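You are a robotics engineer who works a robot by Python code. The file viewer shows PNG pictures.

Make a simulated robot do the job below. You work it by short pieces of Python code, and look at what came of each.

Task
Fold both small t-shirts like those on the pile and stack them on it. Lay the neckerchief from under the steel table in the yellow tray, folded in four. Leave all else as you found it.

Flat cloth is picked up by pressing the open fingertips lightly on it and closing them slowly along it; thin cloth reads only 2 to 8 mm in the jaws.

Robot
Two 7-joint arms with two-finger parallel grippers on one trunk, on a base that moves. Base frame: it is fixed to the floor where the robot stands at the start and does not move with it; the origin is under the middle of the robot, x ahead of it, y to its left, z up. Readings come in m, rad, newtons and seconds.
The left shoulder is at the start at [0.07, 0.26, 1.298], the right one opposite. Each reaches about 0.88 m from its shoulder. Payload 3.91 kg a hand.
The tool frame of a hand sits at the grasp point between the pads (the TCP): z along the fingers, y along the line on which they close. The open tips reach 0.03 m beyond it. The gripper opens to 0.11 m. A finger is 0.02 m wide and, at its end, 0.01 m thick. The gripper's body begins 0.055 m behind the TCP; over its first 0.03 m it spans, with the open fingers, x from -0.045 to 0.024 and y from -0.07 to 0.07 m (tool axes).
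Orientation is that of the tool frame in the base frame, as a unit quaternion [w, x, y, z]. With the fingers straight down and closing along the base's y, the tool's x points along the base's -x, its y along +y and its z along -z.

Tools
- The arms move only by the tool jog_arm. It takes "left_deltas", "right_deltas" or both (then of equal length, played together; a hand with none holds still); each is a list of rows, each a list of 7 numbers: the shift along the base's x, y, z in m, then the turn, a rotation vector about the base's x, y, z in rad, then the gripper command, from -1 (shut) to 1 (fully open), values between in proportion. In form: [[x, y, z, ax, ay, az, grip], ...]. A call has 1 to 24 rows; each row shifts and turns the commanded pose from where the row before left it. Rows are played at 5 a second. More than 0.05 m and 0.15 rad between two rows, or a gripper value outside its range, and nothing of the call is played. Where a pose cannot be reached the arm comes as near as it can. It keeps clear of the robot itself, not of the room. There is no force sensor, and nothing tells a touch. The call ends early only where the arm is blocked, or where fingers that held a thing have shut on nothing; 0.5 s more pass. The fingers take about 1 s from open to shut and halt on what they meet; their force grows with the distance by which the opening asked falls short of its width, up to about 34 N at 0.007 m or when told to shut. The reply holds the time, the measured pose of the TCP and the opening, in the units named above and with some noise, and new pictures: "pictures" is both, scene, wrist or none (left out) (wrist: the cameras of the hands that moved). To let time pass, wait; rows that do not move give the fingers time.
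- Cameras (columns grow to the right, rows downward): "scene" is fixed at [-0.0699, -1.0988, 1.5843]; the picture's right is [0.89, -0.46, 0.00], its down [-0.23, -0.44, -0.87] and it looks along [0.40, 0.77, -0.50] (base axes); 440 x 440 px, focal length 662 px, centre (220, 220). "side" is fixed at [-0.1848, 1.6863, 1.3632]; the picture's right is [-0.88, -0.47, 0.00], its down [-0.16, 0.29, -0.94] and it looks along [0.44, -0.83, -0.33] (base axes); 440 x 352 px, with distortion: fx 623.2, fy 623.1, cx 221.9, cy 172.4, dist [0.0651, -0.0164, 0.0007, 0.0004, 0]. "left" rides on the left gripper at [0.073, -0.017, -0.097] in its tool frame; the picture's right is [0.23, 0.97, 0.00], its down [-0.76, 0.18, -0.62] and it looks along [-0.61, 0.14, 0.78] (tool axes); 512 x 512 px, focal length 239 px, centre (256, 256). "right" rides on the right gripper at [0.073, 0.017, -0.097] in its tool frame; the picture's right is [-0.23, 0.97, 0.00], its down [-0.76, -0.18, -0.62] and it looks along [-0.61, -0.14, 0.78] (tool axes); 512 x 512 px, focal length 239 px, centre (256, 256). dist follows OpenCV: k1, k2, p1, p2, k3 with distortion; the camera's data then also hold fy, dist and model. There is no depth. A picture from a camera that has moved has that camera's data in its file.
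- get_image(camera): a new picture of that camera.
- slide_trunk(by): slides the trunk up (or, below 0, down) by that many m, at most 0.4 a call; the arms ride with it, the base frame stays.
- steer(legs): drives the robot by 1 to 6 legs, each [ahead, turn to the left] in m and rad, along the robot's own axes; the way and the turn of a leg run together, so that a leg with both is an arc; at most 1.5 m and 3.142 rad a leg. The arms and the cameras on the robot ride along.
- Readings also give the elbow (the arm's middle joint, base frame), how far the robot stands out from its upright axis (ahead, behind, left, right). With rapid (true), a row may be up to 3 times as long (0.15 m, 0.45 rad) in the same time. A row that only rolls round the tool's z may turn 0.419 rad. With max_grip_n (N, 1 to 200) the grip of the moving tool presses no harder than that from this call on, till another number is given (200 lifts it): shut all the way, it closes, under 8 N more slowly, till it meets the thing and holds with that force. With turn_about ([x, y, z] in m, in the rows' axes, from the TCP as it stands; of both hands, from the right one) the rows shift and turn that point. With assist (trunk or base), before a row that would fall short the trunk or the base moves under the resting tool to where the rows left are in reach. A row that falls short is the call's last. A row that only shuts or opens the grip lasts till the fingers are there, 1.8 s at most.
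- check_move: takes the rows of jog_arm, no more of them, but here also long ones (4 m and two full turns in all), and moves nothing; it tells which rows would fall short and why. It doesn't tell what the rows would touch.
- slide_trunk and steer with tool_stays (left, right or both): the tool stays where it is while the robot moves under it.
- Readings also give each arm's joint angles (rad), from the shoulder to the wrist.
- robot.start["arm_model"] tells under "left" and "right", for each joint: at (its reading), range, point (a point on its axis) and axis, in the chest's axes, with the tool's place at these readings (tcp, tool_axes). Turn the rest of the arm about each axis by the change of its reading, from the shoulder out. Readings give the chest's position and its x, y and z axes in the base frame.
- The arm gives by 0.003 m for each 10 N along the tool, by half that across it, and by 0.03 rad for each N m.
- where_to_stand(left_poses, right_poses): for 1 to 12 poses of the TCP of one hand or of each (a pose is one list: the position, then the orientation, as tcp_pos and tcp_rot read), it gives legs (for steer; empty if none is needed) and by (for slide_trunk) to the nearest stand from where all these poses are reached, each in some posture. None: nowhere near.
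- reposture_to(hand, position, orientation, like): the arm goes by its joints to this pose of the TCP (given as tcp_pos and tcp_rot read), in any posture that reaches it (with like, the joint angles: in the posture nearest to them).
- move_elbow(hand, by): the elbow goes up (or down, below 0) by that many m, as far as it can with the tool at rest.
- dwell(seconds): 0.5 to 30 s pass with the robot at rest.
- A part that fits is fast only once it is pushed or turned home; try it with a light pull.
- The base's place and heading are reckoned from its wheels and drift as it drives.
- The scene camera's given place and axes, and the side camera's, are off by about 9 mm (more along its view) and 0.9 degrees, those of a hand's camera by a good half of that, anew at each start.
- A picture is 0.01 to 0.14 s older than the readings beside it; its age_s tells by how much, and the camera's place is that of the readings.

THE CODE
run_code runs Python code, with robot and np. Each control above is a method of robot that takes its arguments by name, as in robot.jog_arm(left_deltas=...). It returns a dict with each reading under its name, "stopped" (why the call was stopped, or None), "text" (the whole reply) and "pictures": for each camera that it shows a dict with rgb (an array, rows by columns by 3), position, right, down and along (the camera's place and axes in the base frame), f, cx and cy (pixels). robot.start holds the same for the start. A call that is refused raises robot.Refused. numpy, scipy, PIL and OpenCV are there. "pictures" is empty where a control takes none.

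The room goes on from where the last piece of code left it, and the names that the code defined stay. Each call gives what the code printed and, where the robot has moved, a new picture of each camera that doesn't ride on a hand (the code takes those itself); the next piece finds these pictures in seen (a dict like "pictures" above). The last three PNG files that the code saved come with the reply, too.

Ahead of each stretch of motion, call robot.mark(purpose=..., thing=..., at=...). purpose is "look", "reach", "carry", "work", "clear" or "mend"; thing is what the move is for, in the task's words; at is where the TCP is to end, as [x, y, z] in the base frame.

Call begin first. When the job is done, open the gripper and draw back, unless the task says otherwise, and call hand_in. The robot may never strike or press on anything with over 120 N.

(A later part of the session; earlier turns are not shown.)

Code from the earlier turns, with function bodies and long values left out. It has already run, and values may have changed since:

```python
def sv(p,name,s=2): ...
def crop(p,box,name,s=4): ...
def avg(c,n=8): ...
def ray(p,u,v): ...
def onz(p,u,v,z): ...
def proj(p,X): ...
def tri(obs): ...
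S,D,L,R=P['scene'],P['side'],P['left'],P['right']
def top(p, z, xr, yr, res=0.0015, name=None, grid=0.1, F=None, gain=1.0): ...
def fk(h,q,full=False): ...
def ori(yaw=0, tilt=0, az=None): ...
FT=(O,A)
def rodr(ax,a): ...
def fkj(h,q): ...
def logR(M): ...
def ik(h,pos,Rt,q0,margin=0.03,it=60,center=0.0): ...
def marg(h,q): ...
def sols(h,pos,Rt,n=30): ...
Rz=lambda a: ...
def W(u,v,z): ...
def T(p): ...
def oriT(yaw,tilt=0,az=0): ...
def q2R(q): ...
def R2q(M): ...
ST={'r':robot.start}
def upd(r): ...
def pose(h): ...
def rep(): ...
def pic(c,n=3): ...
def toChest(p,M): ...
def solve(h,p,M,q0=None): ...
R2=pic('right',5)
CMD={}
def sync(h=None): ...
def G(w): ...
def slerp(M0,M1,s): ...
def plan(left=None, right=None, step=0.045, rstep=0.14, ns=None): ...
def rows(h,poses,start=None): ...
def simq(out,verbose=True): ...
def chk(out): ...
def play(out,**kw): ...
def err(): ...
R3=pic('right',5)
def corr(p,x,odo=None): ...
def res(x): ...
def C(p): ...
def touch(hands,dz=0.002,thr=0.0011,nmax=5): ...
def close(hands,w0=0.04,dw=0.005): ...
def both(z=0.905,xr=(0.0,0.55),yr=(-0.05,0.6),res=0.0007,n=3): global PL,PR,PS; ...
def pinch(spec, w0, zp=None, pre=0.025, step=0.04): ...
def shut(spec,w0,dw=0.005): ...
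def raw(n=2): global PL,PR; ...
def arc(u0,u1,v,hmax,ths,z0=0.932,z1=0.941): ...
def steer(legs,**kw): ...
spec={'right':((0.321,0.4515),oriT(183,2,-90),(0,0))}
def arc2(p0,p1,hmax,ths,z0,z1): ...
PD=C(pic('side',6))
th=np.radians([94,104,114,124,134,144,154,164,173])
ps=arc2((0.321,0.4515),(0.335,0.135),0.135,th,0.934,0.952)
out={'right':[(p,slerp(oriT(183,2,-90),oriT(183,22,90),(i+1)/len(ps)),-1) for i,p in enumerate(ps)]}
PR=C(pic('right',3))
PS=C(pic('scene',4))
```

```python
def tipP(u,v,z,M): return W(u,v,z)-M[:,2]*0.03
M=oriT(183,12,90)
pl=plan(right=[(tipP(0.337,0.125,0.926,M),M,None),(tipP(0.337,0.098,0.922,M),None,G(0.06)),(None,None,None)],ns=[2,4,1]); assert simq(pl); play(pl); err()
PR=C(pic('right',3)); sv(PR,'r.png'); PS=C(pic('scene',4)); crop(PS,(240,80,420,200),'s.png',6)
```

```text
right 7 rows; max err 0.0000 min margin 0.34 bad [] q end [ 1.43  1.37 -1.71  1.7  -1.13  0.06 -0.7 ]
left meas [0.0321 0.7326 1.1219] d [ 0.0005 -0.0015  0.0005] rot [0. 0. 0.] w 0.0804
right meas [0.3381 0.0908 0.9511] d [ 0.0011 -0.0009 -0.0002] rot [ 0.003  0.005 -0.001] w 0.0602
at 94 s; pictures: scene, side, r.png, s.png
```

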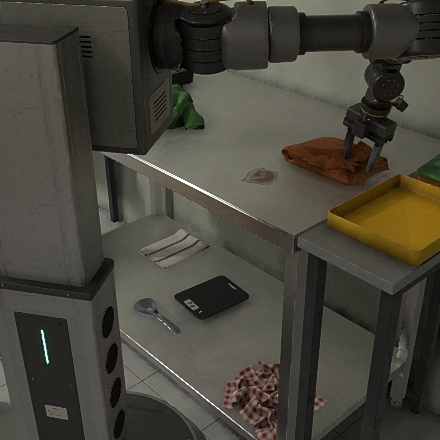

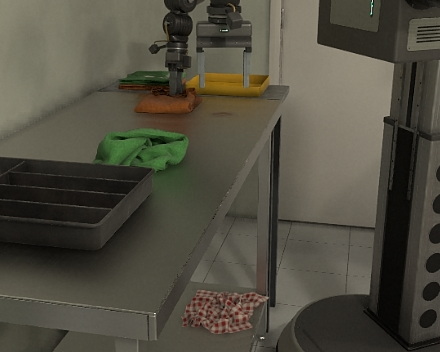

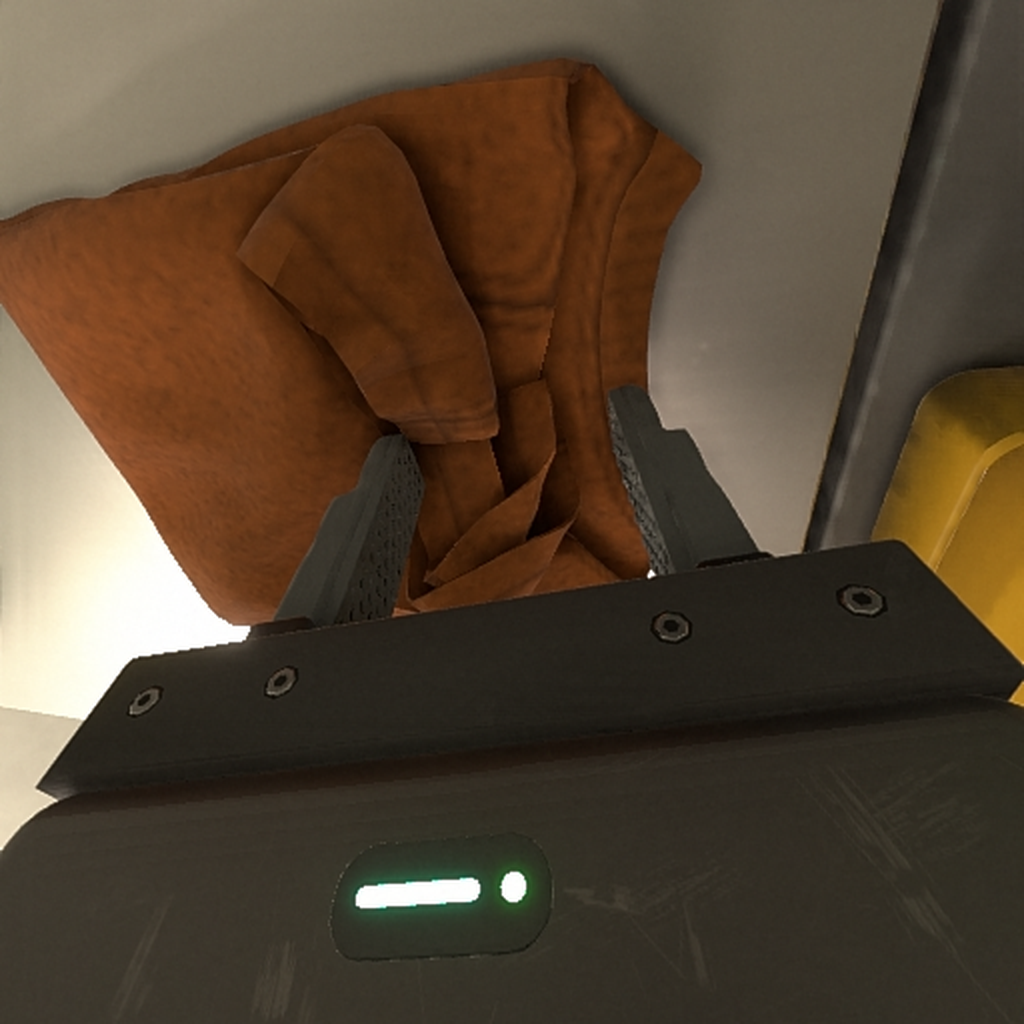

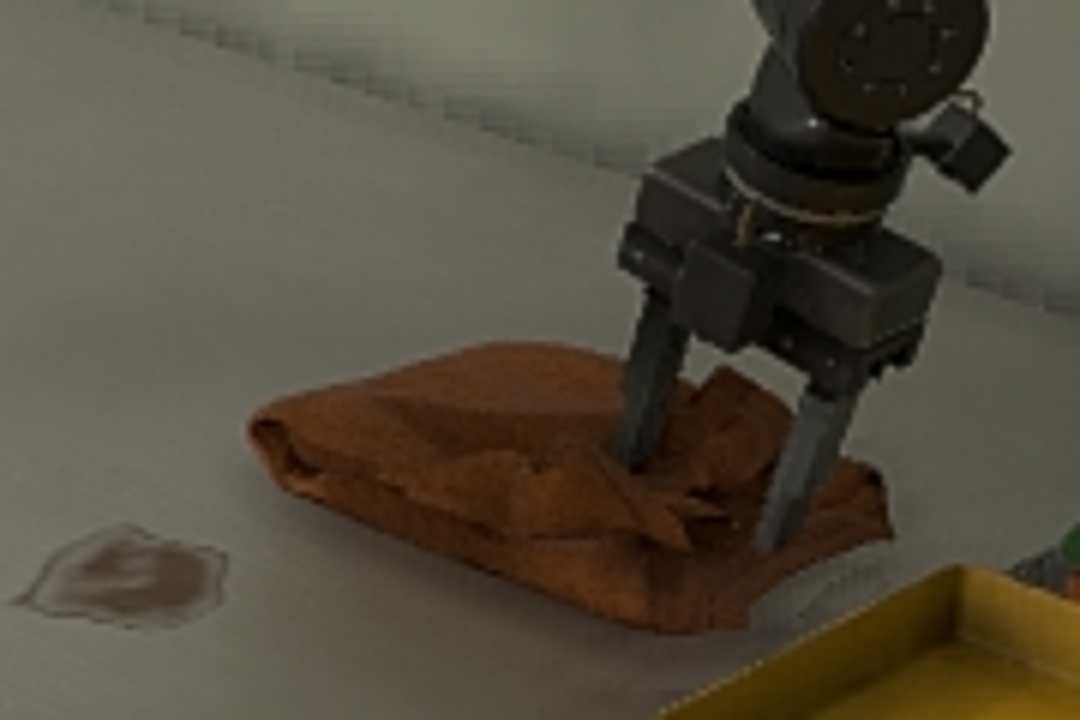

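```python
M=oriT(183,3,-90)
pl=plan(right=[(tipP(0.340,0.075,0.927,oriT(183,3,90)),oriT(183,3,90),G(0.055)),(tipP(0.343,0.04,0.92,M),M,G(0.045)),(tipP(0.343,0.035,0.96,M),None,None)],step=[0.01,0.01,0.02]); assert simq(pl); play(pl)
robot.mark(purpose='reach',thing='folded orange t-shirt',at=W(0.33,0.25,1.06).tolist())
pl=plan(right=[(W(0.33,0.21,1.06),oriT(182),G(0.07))]); assert simq(pl); play(pl)
PR=C(pic('right',3)); sv(PR,'r.png'); PS=C(pic('scene',4)); crop(PS,(240,80,420,200),'s.png',6); top(PR,0.92,(0.15,0.5),(-0.05,0.4),res=0.0005,F=FT,grid=0.05,name='a.png',gain=1.2)
```

```text
right 9 rows; max err 0.0000 min margin 0.10 bad [] q end [ 1.85  1.32 -2.09  1.69 -1.36  0.01 -0.67]
right 5 rows; max err 0.0000 min margin 0.12 bad [] q end [ 2.05  0.94 -2.23  1.8  -1.25  0.21 -0.2 ]
at 98 s; pictures: scene, side, r.png, s.png, a.png
```

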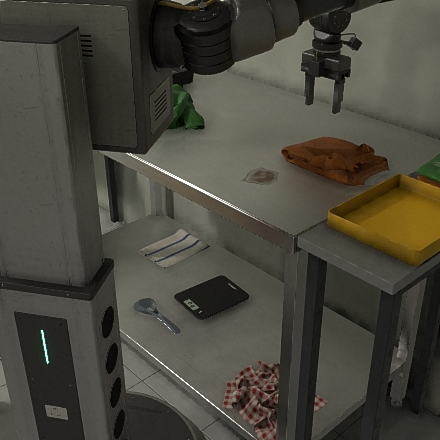

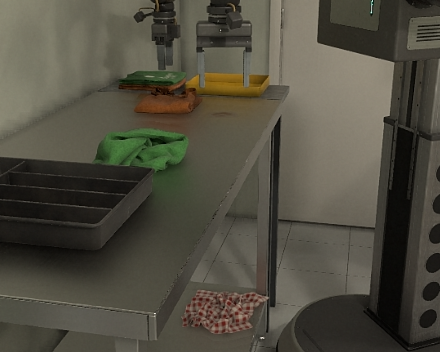

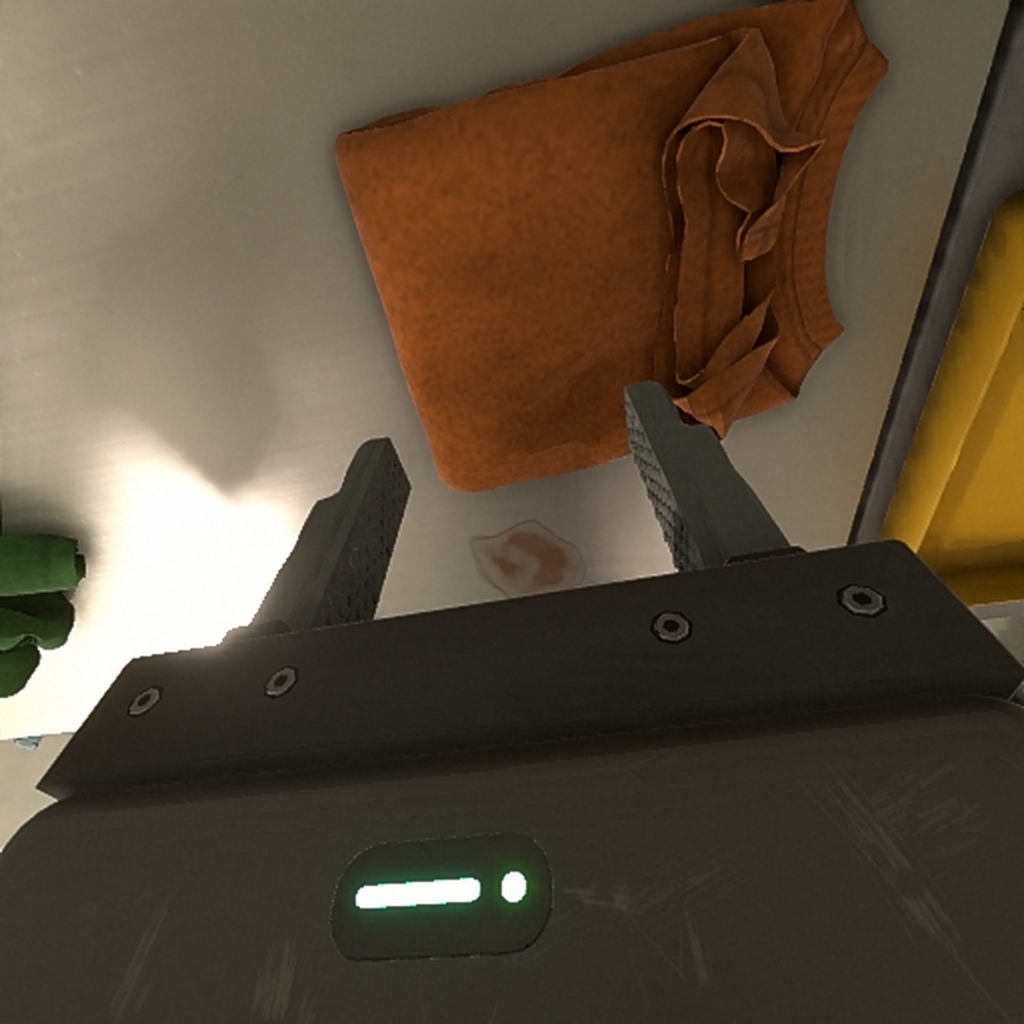

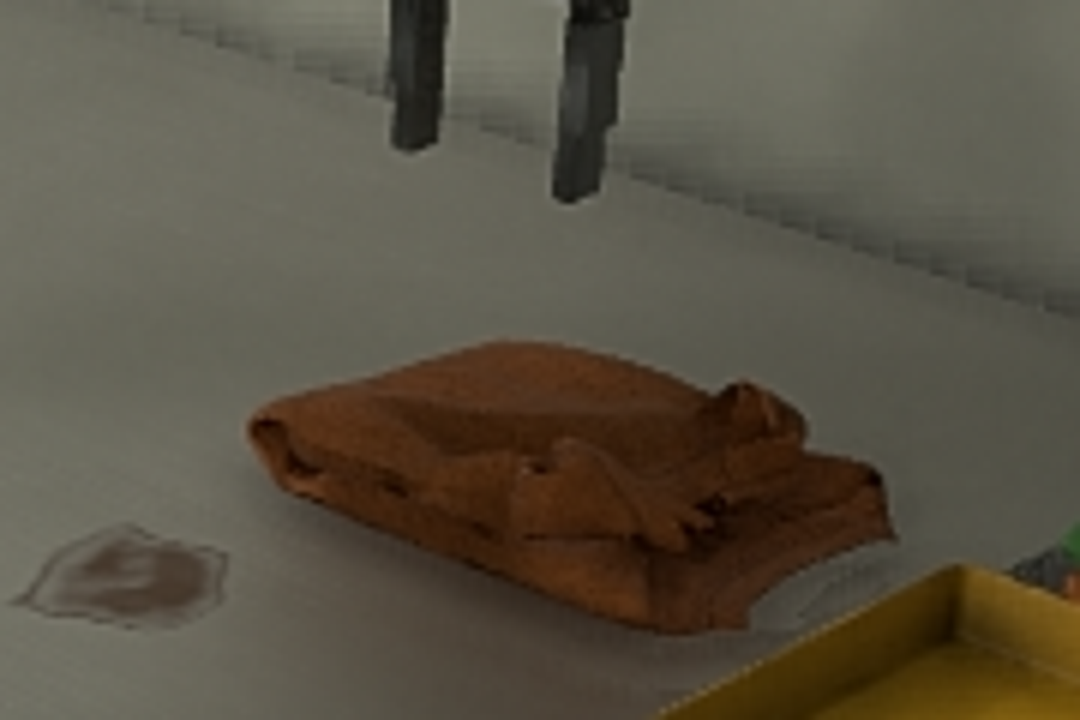

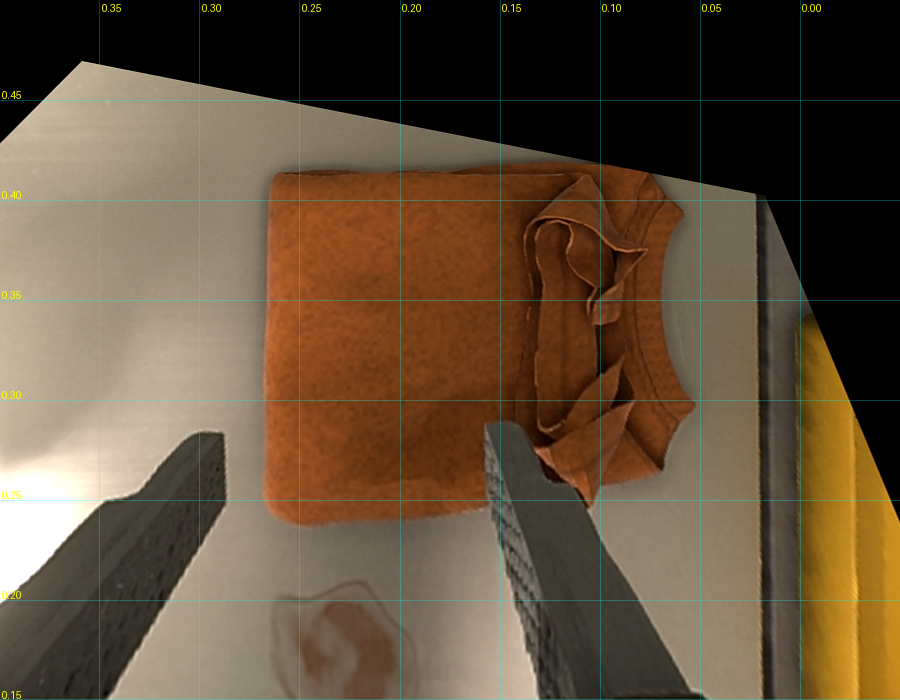

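```python
robot.mark(purpose='mend',thing='hem of the orange t-shirt',at=W(0.338,0.105,0.94).tolist())
def spread(u,vh,zh,vs,zs):
    # holding finger's inner face at (vh,zh), stroking finger's at (vs,zs); vs<vh
    w=np.hypot(vh-vs,zh-zs); t=np.degrees(np.arctan2(zh-zs,vh-vs)); M=oriT(181,t,90)
    return (tipP(u,(vh+vs)/2,(zh+zs)/2,M),M,G(w))
s0=spread(0.338,0.142,0.94,0.127,0.94); s1=spread(0.338,0.142,0.9145,0.127,0.914)
pl=plan(right=[s0,s1],step=[0.04,0.009]); assert simq(pl); play(pl); err()
PR=C(pic('right',2)); crop(PR,(100,30,420,320),'a.png',3)
```

```text
right 6 rows; max err 0.0000 min margin 0.22 bad [] q end [ 1.62  1.16 -1.98  1.7  -1.18 -0.01 -0.45]
left meas [0.0322 0.7327 1.1218] d [ 0.0006 -0.0014  0.0004] rot [0. 0. 0.] w 0.0804
right meas [0.3388 0.133  0.9445] d [ 0.0008 -0.0005  0.0003] rot [0.003 0.002 0.004] w 0.0151
at 99 s; pictures: scene, side, a.png
```

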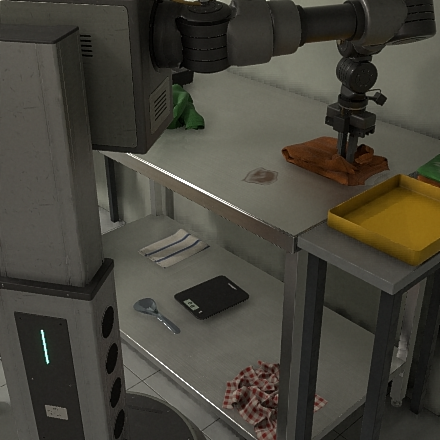

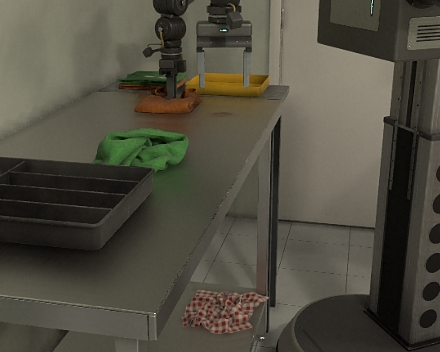

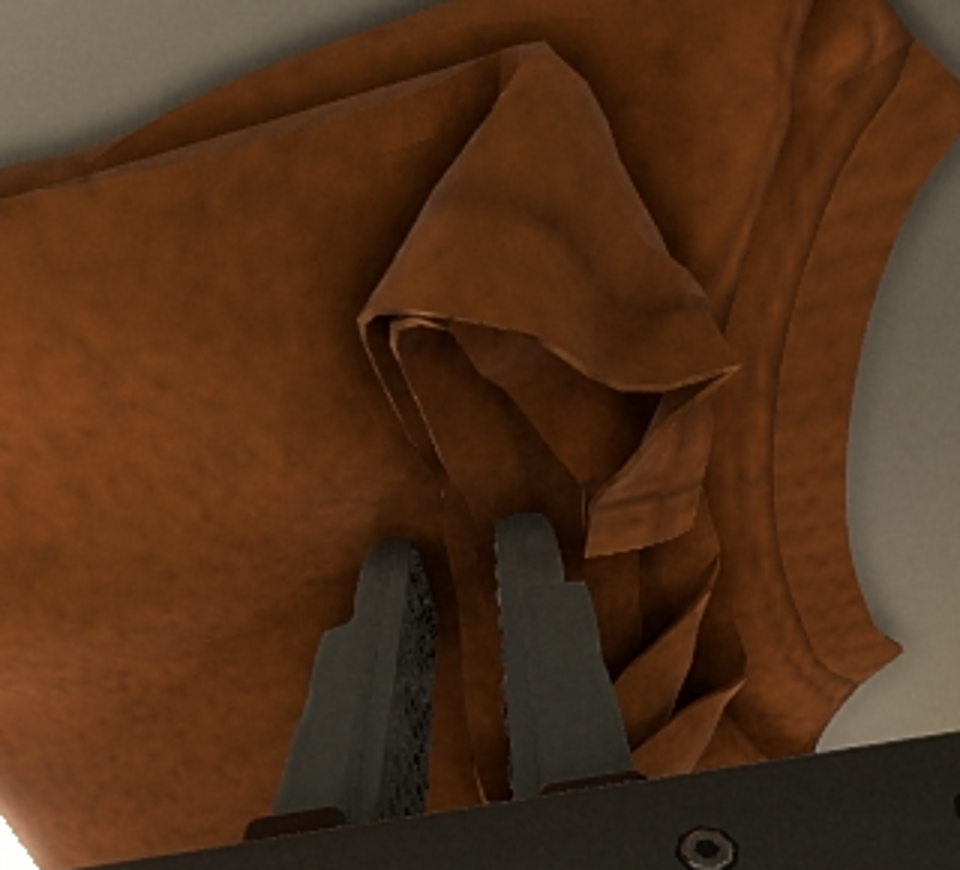

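```python
wp=[spread(0.338,0.142,0.911,0.127,0.9105),spread(0.338,0.142,0.911,0.10,0.9075),spread(0.338,0.142,0.911,0.066,0.9035)]
pl=plan(right=wp,ns=[2,4,5]); assert simq(pl); play(pl); err()
PR=C(pic('right',2)); crop(PR,(100,30,420,320),'a.png',3);PS=C(pic('scene',4)); crop(PS,(240,80,420,200),'s.png',6)
```

```text
right 11 rows; max err 0.0000 min margin 0.29 bad [] q end [ 1.5   1.27 -1.84  1.68 -1.16 -0.   -0.59]
left meas [0.0303 0.7343 1.1215] d [-0.0013  0.0002  0.0001] rot [ 0.001 -0.003  0.   ] w 0.0804
right meas [0.3384 0.1042 0.9436] d [0.0004 0.0031 0.0065] rot [-0.009 -0.005  0.004] w 0.0759
at 103 s; pictures: scene, side, a.png, s.png
```

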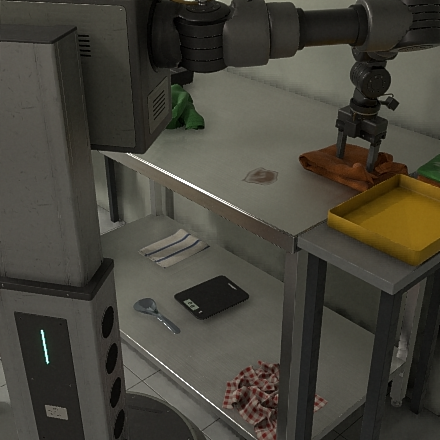

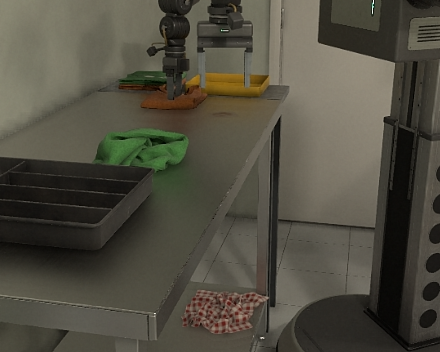

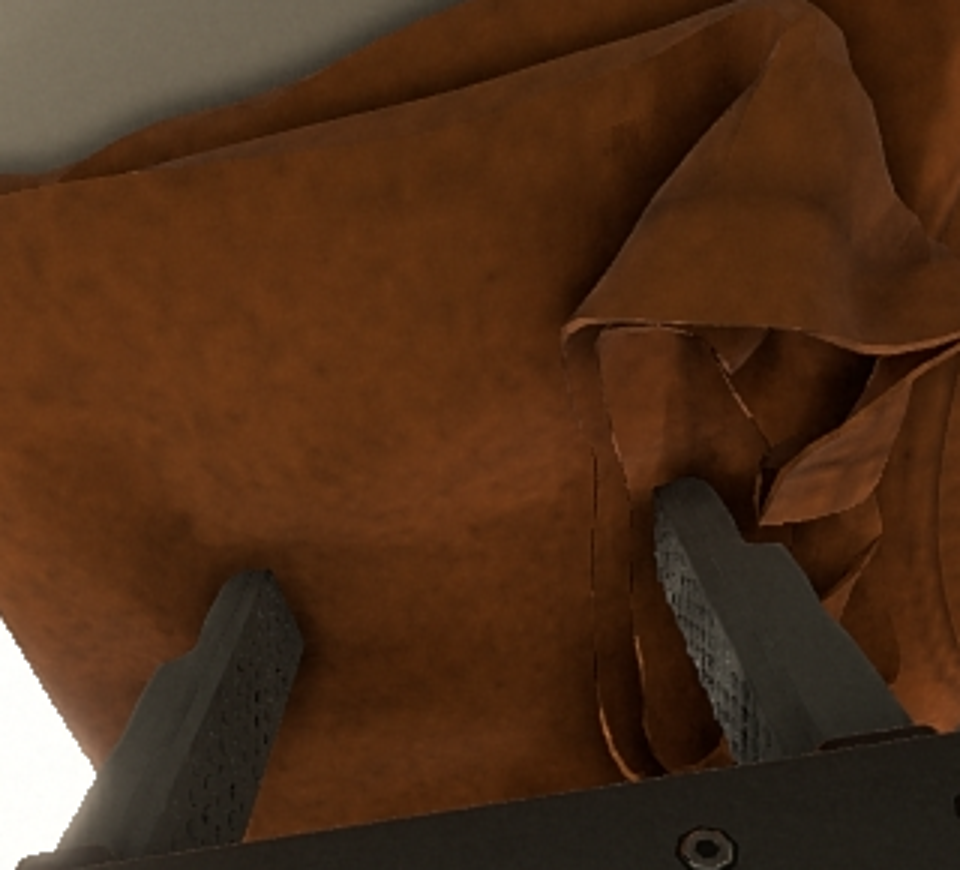

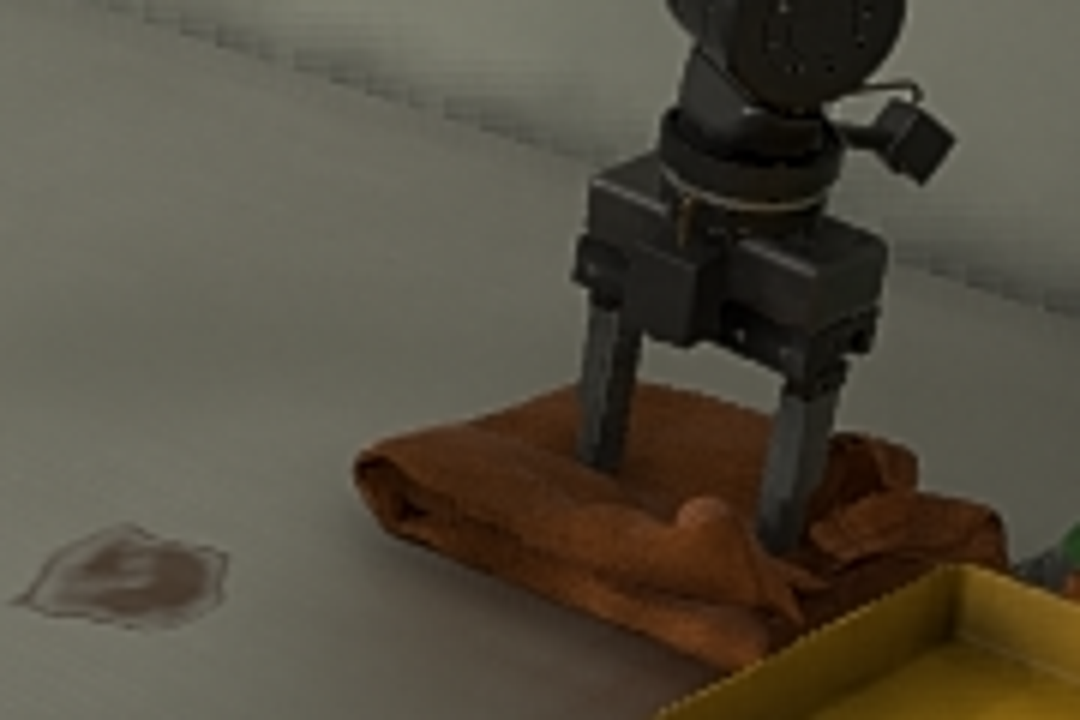

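```python
robot.mark(purpose='reach',thing='folded orange t-shirt',at=W(0.33,0.22,0.95).tolist())
pl=plan(right=[(CMD['right'][0]+[0,0,0.05],None,None),(W(0.325,0.20,1.05),oriT(181,15,-90),G(0.05))],step=[0.02,0.04]); assert simq(pl); play(pl)
PR=C(pic('right',3)); sv(PR,'r.png'); PS=C(pic('scene',4)); top(PR,0.915,(0.15,0.5),(-0.1,0.35),res=0.0005,F=FT,grid=0.05,name='a.png',gain=1.2)
X,e=tri([(C(R2),455/2,499/2),(C(R3),131/2,62/2)]); print('pile near-left top corner',T(X),e)
X,e=tri([(C(R2),487/2,288/2),(C(D),149.5,76.3)]); print('pile spoon',T(X),e)
top(C(R2),0.938,(0.3,0.65),(-0.27,0.05),res=0.0004,F=FT,grid=0.02,name='b.png',gain=1.2)
```

```text
right 6 rows; max err 0.0000 min margin 0.16 bad [] q end [ 2.05  0.74 -2.41  1.76 -1.29  0.24 -0.11]
pile near-left top corner [ 0.38653893 -0.03263214  0.925     ] [0.0027, 0.0027]
pile spoon [ 0.49563915 -0.11148132  0.9349    ] [0.0001, 0.0001]
at 105 s; pictures: scene, side, r.png, a.png, b.png
```

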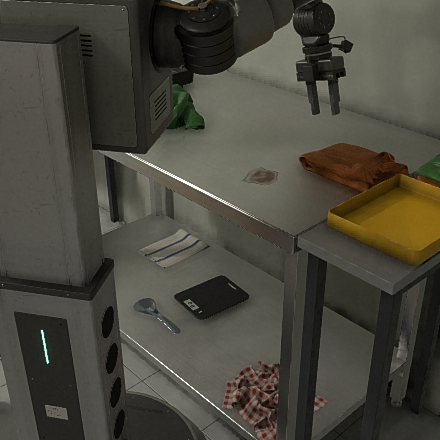

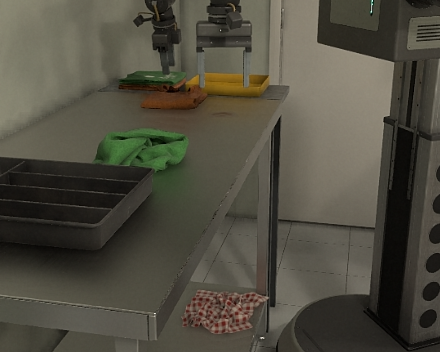

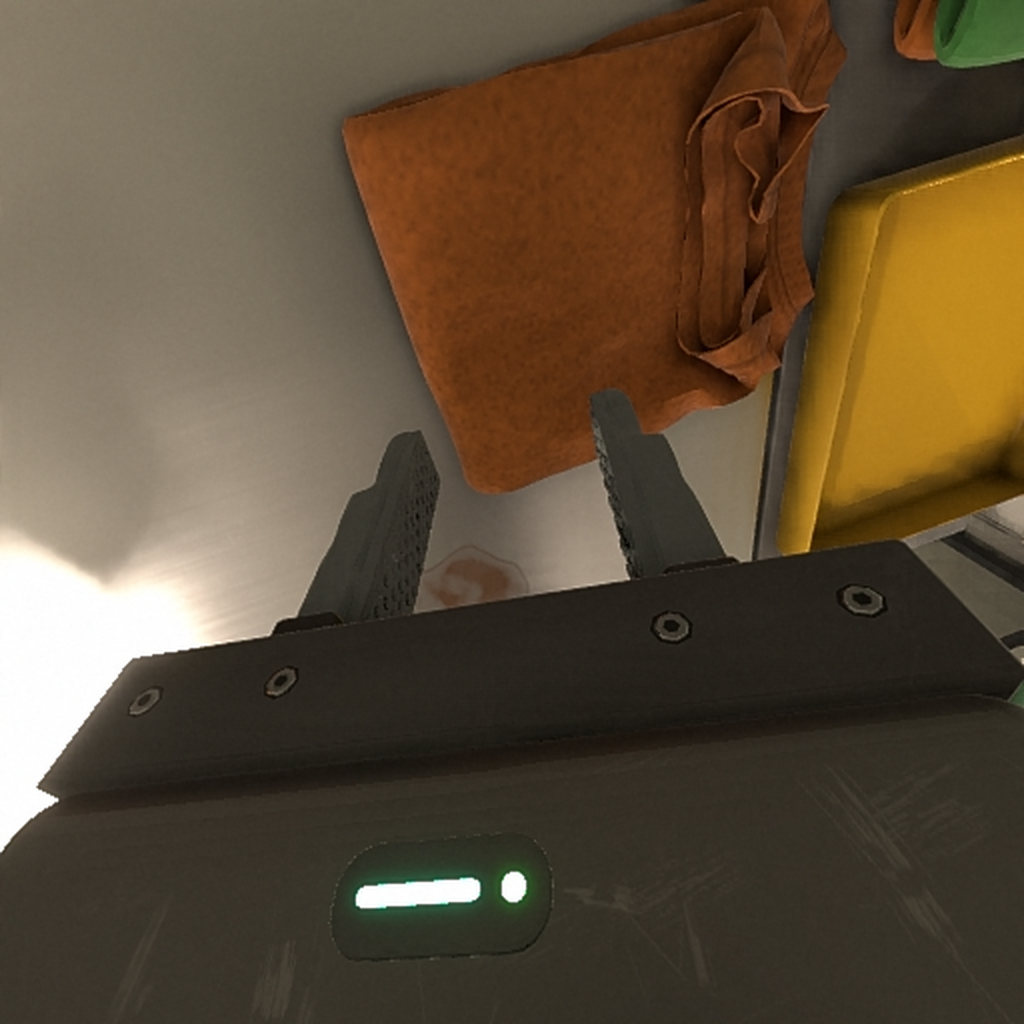

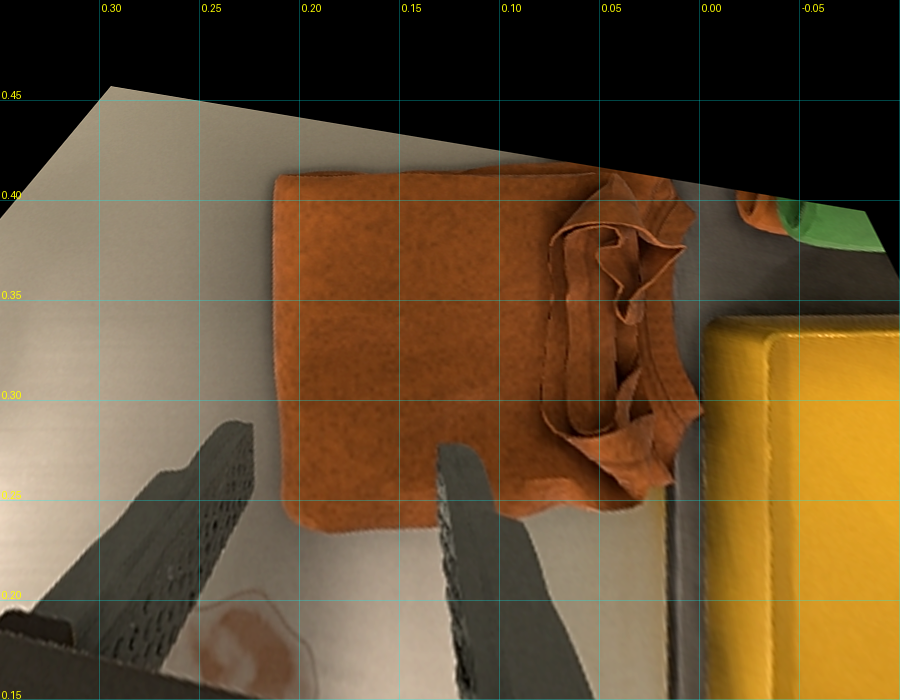

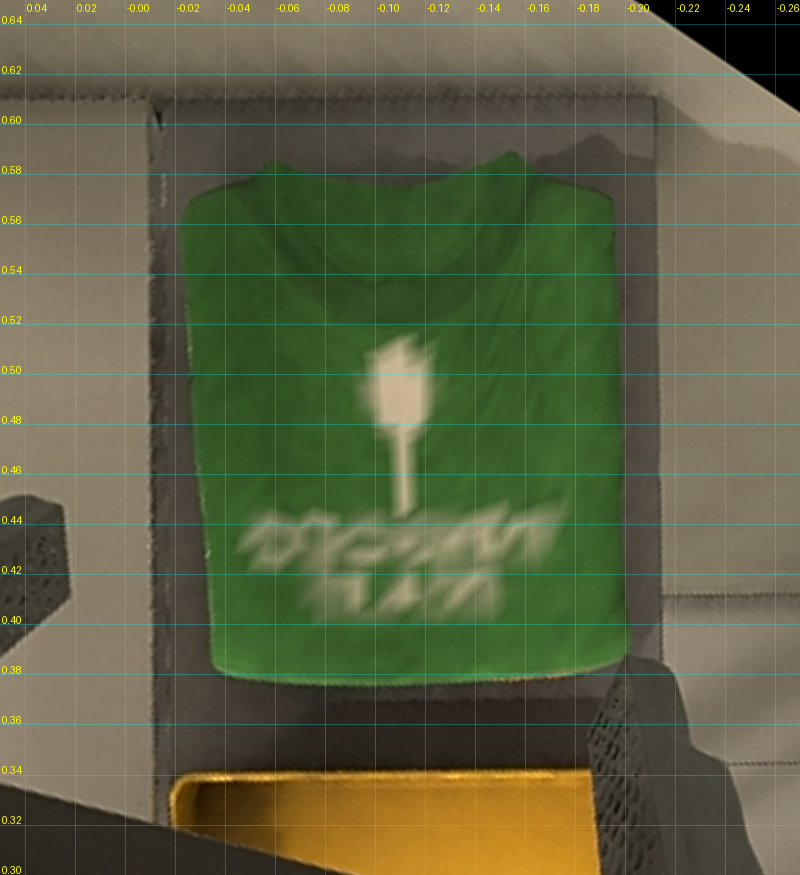

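```python
robot.mark(purpose='reach',thing='folded orange t-shirt',at=W(0.33,0.205,0.94).tolist())
M=oriT(181,15,-90)
pl=plan(right=[(tipP(0.33,0.201,0.945,M),M,G(0.038)),(tipP(0.33,0.201,0.9095,M),None,None)],step=[0.035,0.012]); assert simq(pl); play(pl); err()
PR=C(pic('right',2)); crop(PR,(100,30,420,320),'a.png',3)
shut({'right':(None,None,(0,-0.004))},0.038)
PR=C(pic('right',2)); crop(PR,(100,30,420,320),'b.png',3);PS=C(pic('scene',4)); crop(PS,(260,90,440,210),'s.png',6)
```

```text
right 6 rows; max err 0.0000 min margin 0.18 bad [] q end [ 1.72  0.73 -2.27  1.6  -1.23  0.07 -0.14]
left meas [0.0322 0.7333 1.1215] d [ 0.0006 -0.0008  0.0001] rot [0. 0. 0.] w 0.0804
right meas [0.3312 0.2084 0.9382] d [ 0.0012 -0.0003 -0.0003] rot [ 0.003  0.    -0.   ] w 0.0375
left meas [0.032  0.7332 1.1216] d [ 0.0004 -0.0008  0.0002] rot [0. 0. 0.] w 0.0804
right meas [0.3315 0.2041 0.939 ] d [ 0.0015 -0.0007  0.0005] rot [ 0.001  0.002 -0.   ] w 0.0045
at 110 s; pictures: scene, side, a.png, b.png, s.png
```

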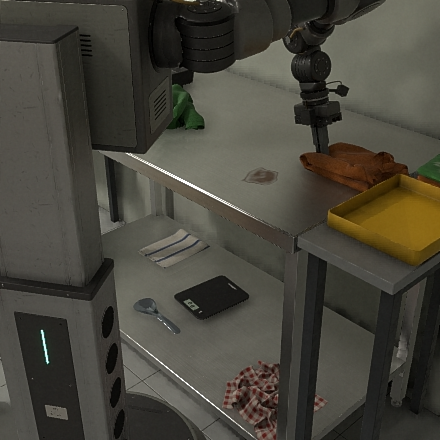

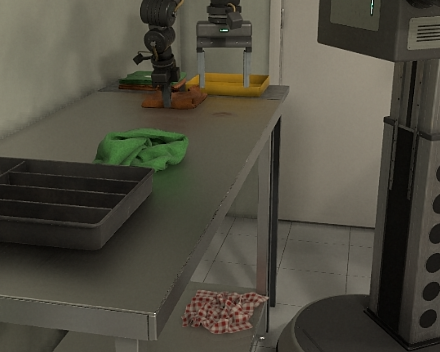

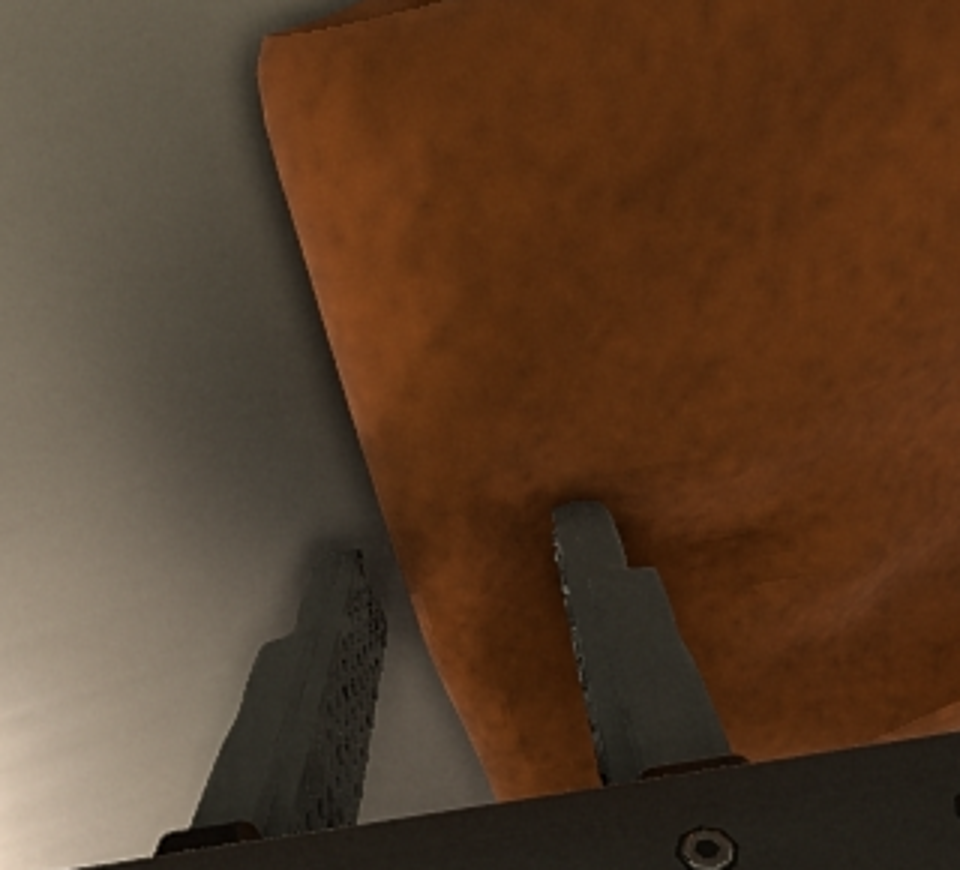

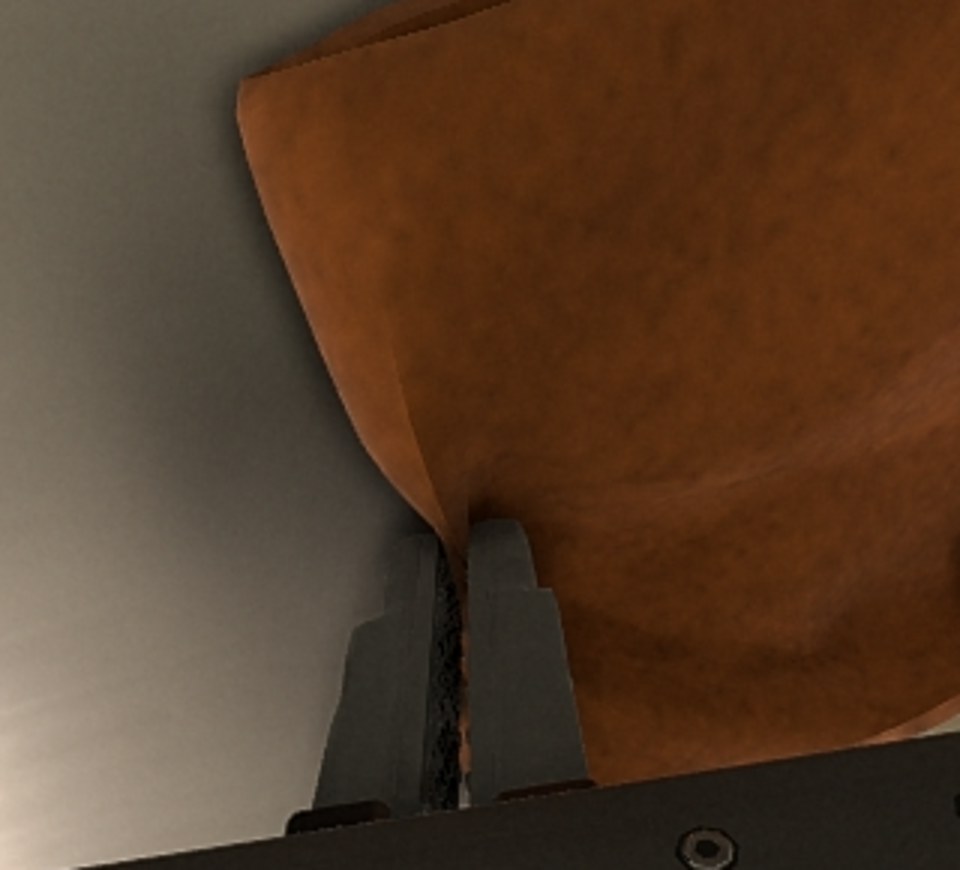

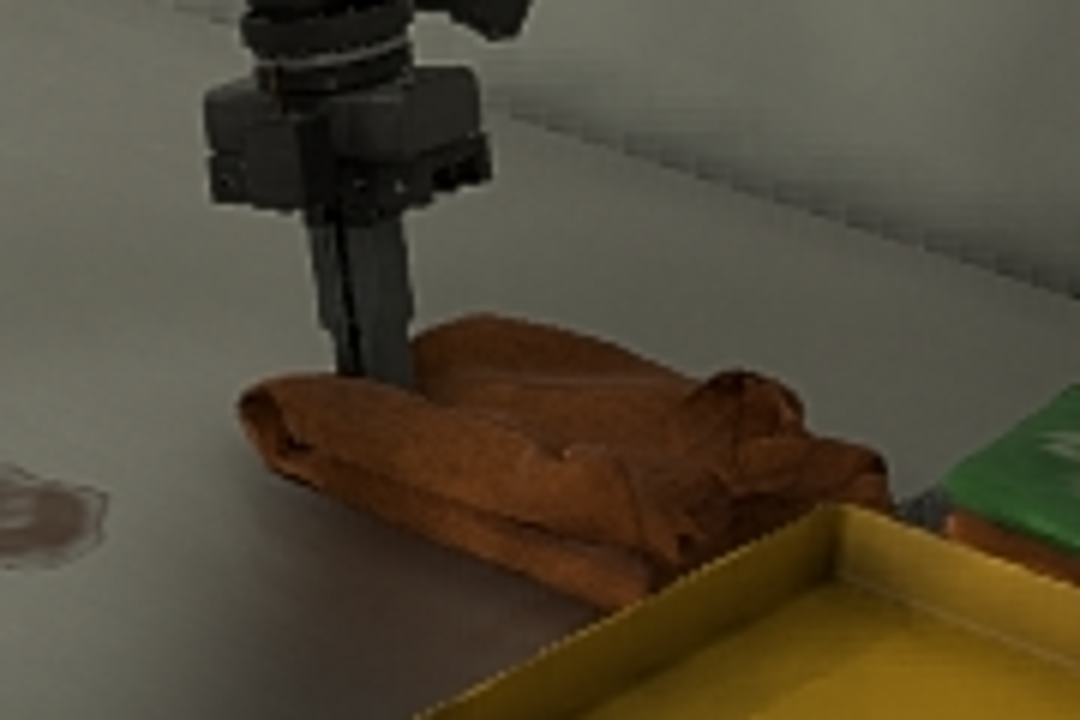

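```python
robot.mark(purpose='carry',thing='folded orange t-shirt',at=W(0.375,-0.113,0.975).tolist())
def tp(u,v,z,M,g=None): return (tipP(u,v,z,M),M,g)
pl=plan(right=[tp(0.33,0.197,0.95,oriT(181,12,-90)),tp(0.335,0.16,1.07,oriT(181,3,-90)),tp(0.345,0.11,1.16,oriT(178)),tp(0.38,0.06,1.195,oriT(135,8,0))],step=[0.015,0.025,0.025,0.02]); assert simq(pl); play(pl); err()
PR=C(pic('right',2)); sv(PR,'r.png');PS=C(pic('scene',4)); crop(PS,(260,20,440,210),'s.png',5); PD=C(pic('side',6)); crop(PD,(100,10,230,130),'d.png',8)
```

```text
right 20 rows; max err 0.0277 min margin 0.02 bad [14, 15, 16, 17, 18, 19] q end [ 2.64  1.09 -2.55  1.64 -1.45  0.3   0.19]
Traceback (most recent call last):
  File "code43", line 4, in <module>
    pl=plan(right=[tp(0.33,0.197,0.95,oriT(181,12,-90)),tp(0.335,0.16,1.07,oriT(181,3,-90)),tp(0.345,0.11,1.16,oriT(178)),tp(0.38,0.06,1.195,oriT(135,8,0))],step=[0.015,0.025,0.025,0.02]); assert simq(pl); play(pl); err()
                                                                                                                                                                                                    ~~~~^^^^
AssertionError
at 110 s; pictures: none, as the robot has not moved
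```

```python
def simq2(out,dz=0):
    c=ST['r']['chest position']; old=c[2]; c[2]+=dz
    try: return simq(out)
    finally: c[2]=old
def way(t1,t2):
    return [tp(0.33,0.197,0.95,oriT(181,12,-90)),tp(0.34,0.16,1.07,oriT(170,5,-90)),tp(0.36,0.11,1.16,oriT(150,t1,60)),tp(0.42,0.04,1.195,oriT(115,t2,25)),
     tp(0.57,-0.112,1.185,oriT(92,35,2)),tp(0.55,-0.112,1.13,oriT(92,38,2)),tp(0.39,-0.115,0.96,oriT(92,45,2))]
for dz in (0,0.06,0.12):
  for t1,t2 in((0,10),(15,25)):
    print(dz,t1,t2,end=' '); simq2(plan(right=way(t1,t2),step=0.03),dz)
chk(plan(right=way(15,25),step=0.03))
```

```text
0 0 10 right 33 rows; max err 0.0136 min margin 0.02 bad [12, 13, 14, 15, 16] q end [ 0.84  1.84 -1.66  1.87 -0.04 -0.42  0.4 ]
0 15 25 right 33 rows; max err 0.0021 min margin 0.02 bad [15] q end [ 0.84  1.84 -1.66  1.87 -0.04 -0.42  0.4 ]
0.06 0 10 right 33 rows; max err 0.0000 min margin 0.02 bad [] q end [ 0.53  1.71 -1.58  1.76  0.19 -0.44  0.41]
0.06 15 25 right 33 rows; max err 0.0000 min margin 0.02 bad [] q end [ 0.52  1.71 -1.58  1.76  0.19 -0.44  0.41]
0.12 0 10 right 33 rows; max err 0.0000 min margin 0.05 bad [] q end [ 0.29  1.57 -1.46  1.62  0.3  -0.44  0.41]
0.12 15 25 right 33 rows; max err 0.0000 min margin 0.14 bad [] q end [ 0.28  1.57 -1.45  1.62  0.3  -0.44  0.41]
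check: every row is in reach
at 110 s; pictures: scene, side
```

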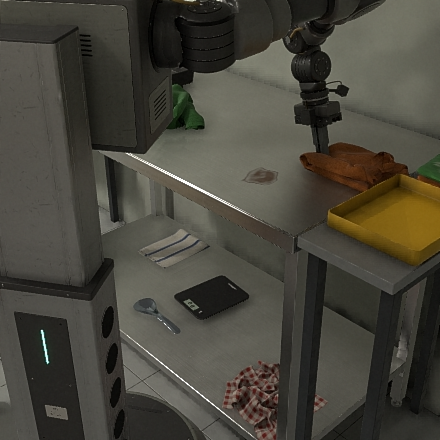

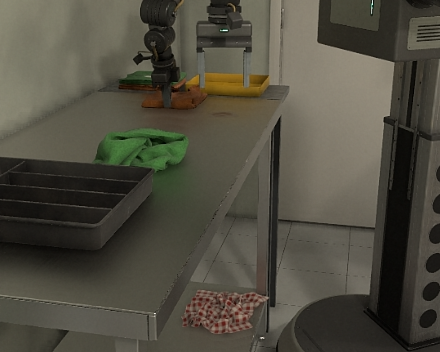

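```python
def trunk(by,**kw):
    upd(robot.slide_trunk(by=by,**kw)); sync()
trunk(0.10)
pl=plan(right=[tp(0.34,0.16,1.08,oriT(172,5,-90)),tp(0.36,0.12,1.165,oriT(150,12,60)),tp(0.42,0.06,1.195,oriT(112,22,22))],step=0.025,rstep=0.11); assert simq(pl); play(pl); err()
PR=C(pic('right',2)); sv(PR,'r.png');PS=C(pic('scene',4)); crop(PS,(260,20,440,210),'s.png',5); PD=C(pic('side',6)); crop(PD,(100,0,230,120),'d.png',8)
```

```text
right 16 rows; max err 0.0000 min margin 0.05 bad [] q end [ 2.08  1.44 -1.88  1.74 -1.41 -0.09  0.5 ]
left meas [0.0323 0.7327 1.2216] d [-0.0005 -0.0004  0.001 ] rot [ 0.002 -0.001 -0.   ] w 0.0804
right meas [0.4091 0.0555 1.2242] d [-0.0004 -0.0003  0.0014] rot [0.001 0.002 0.002] w 0.0042
at 116 s; pictures: scene, side, r.png, s.png, d.png
```

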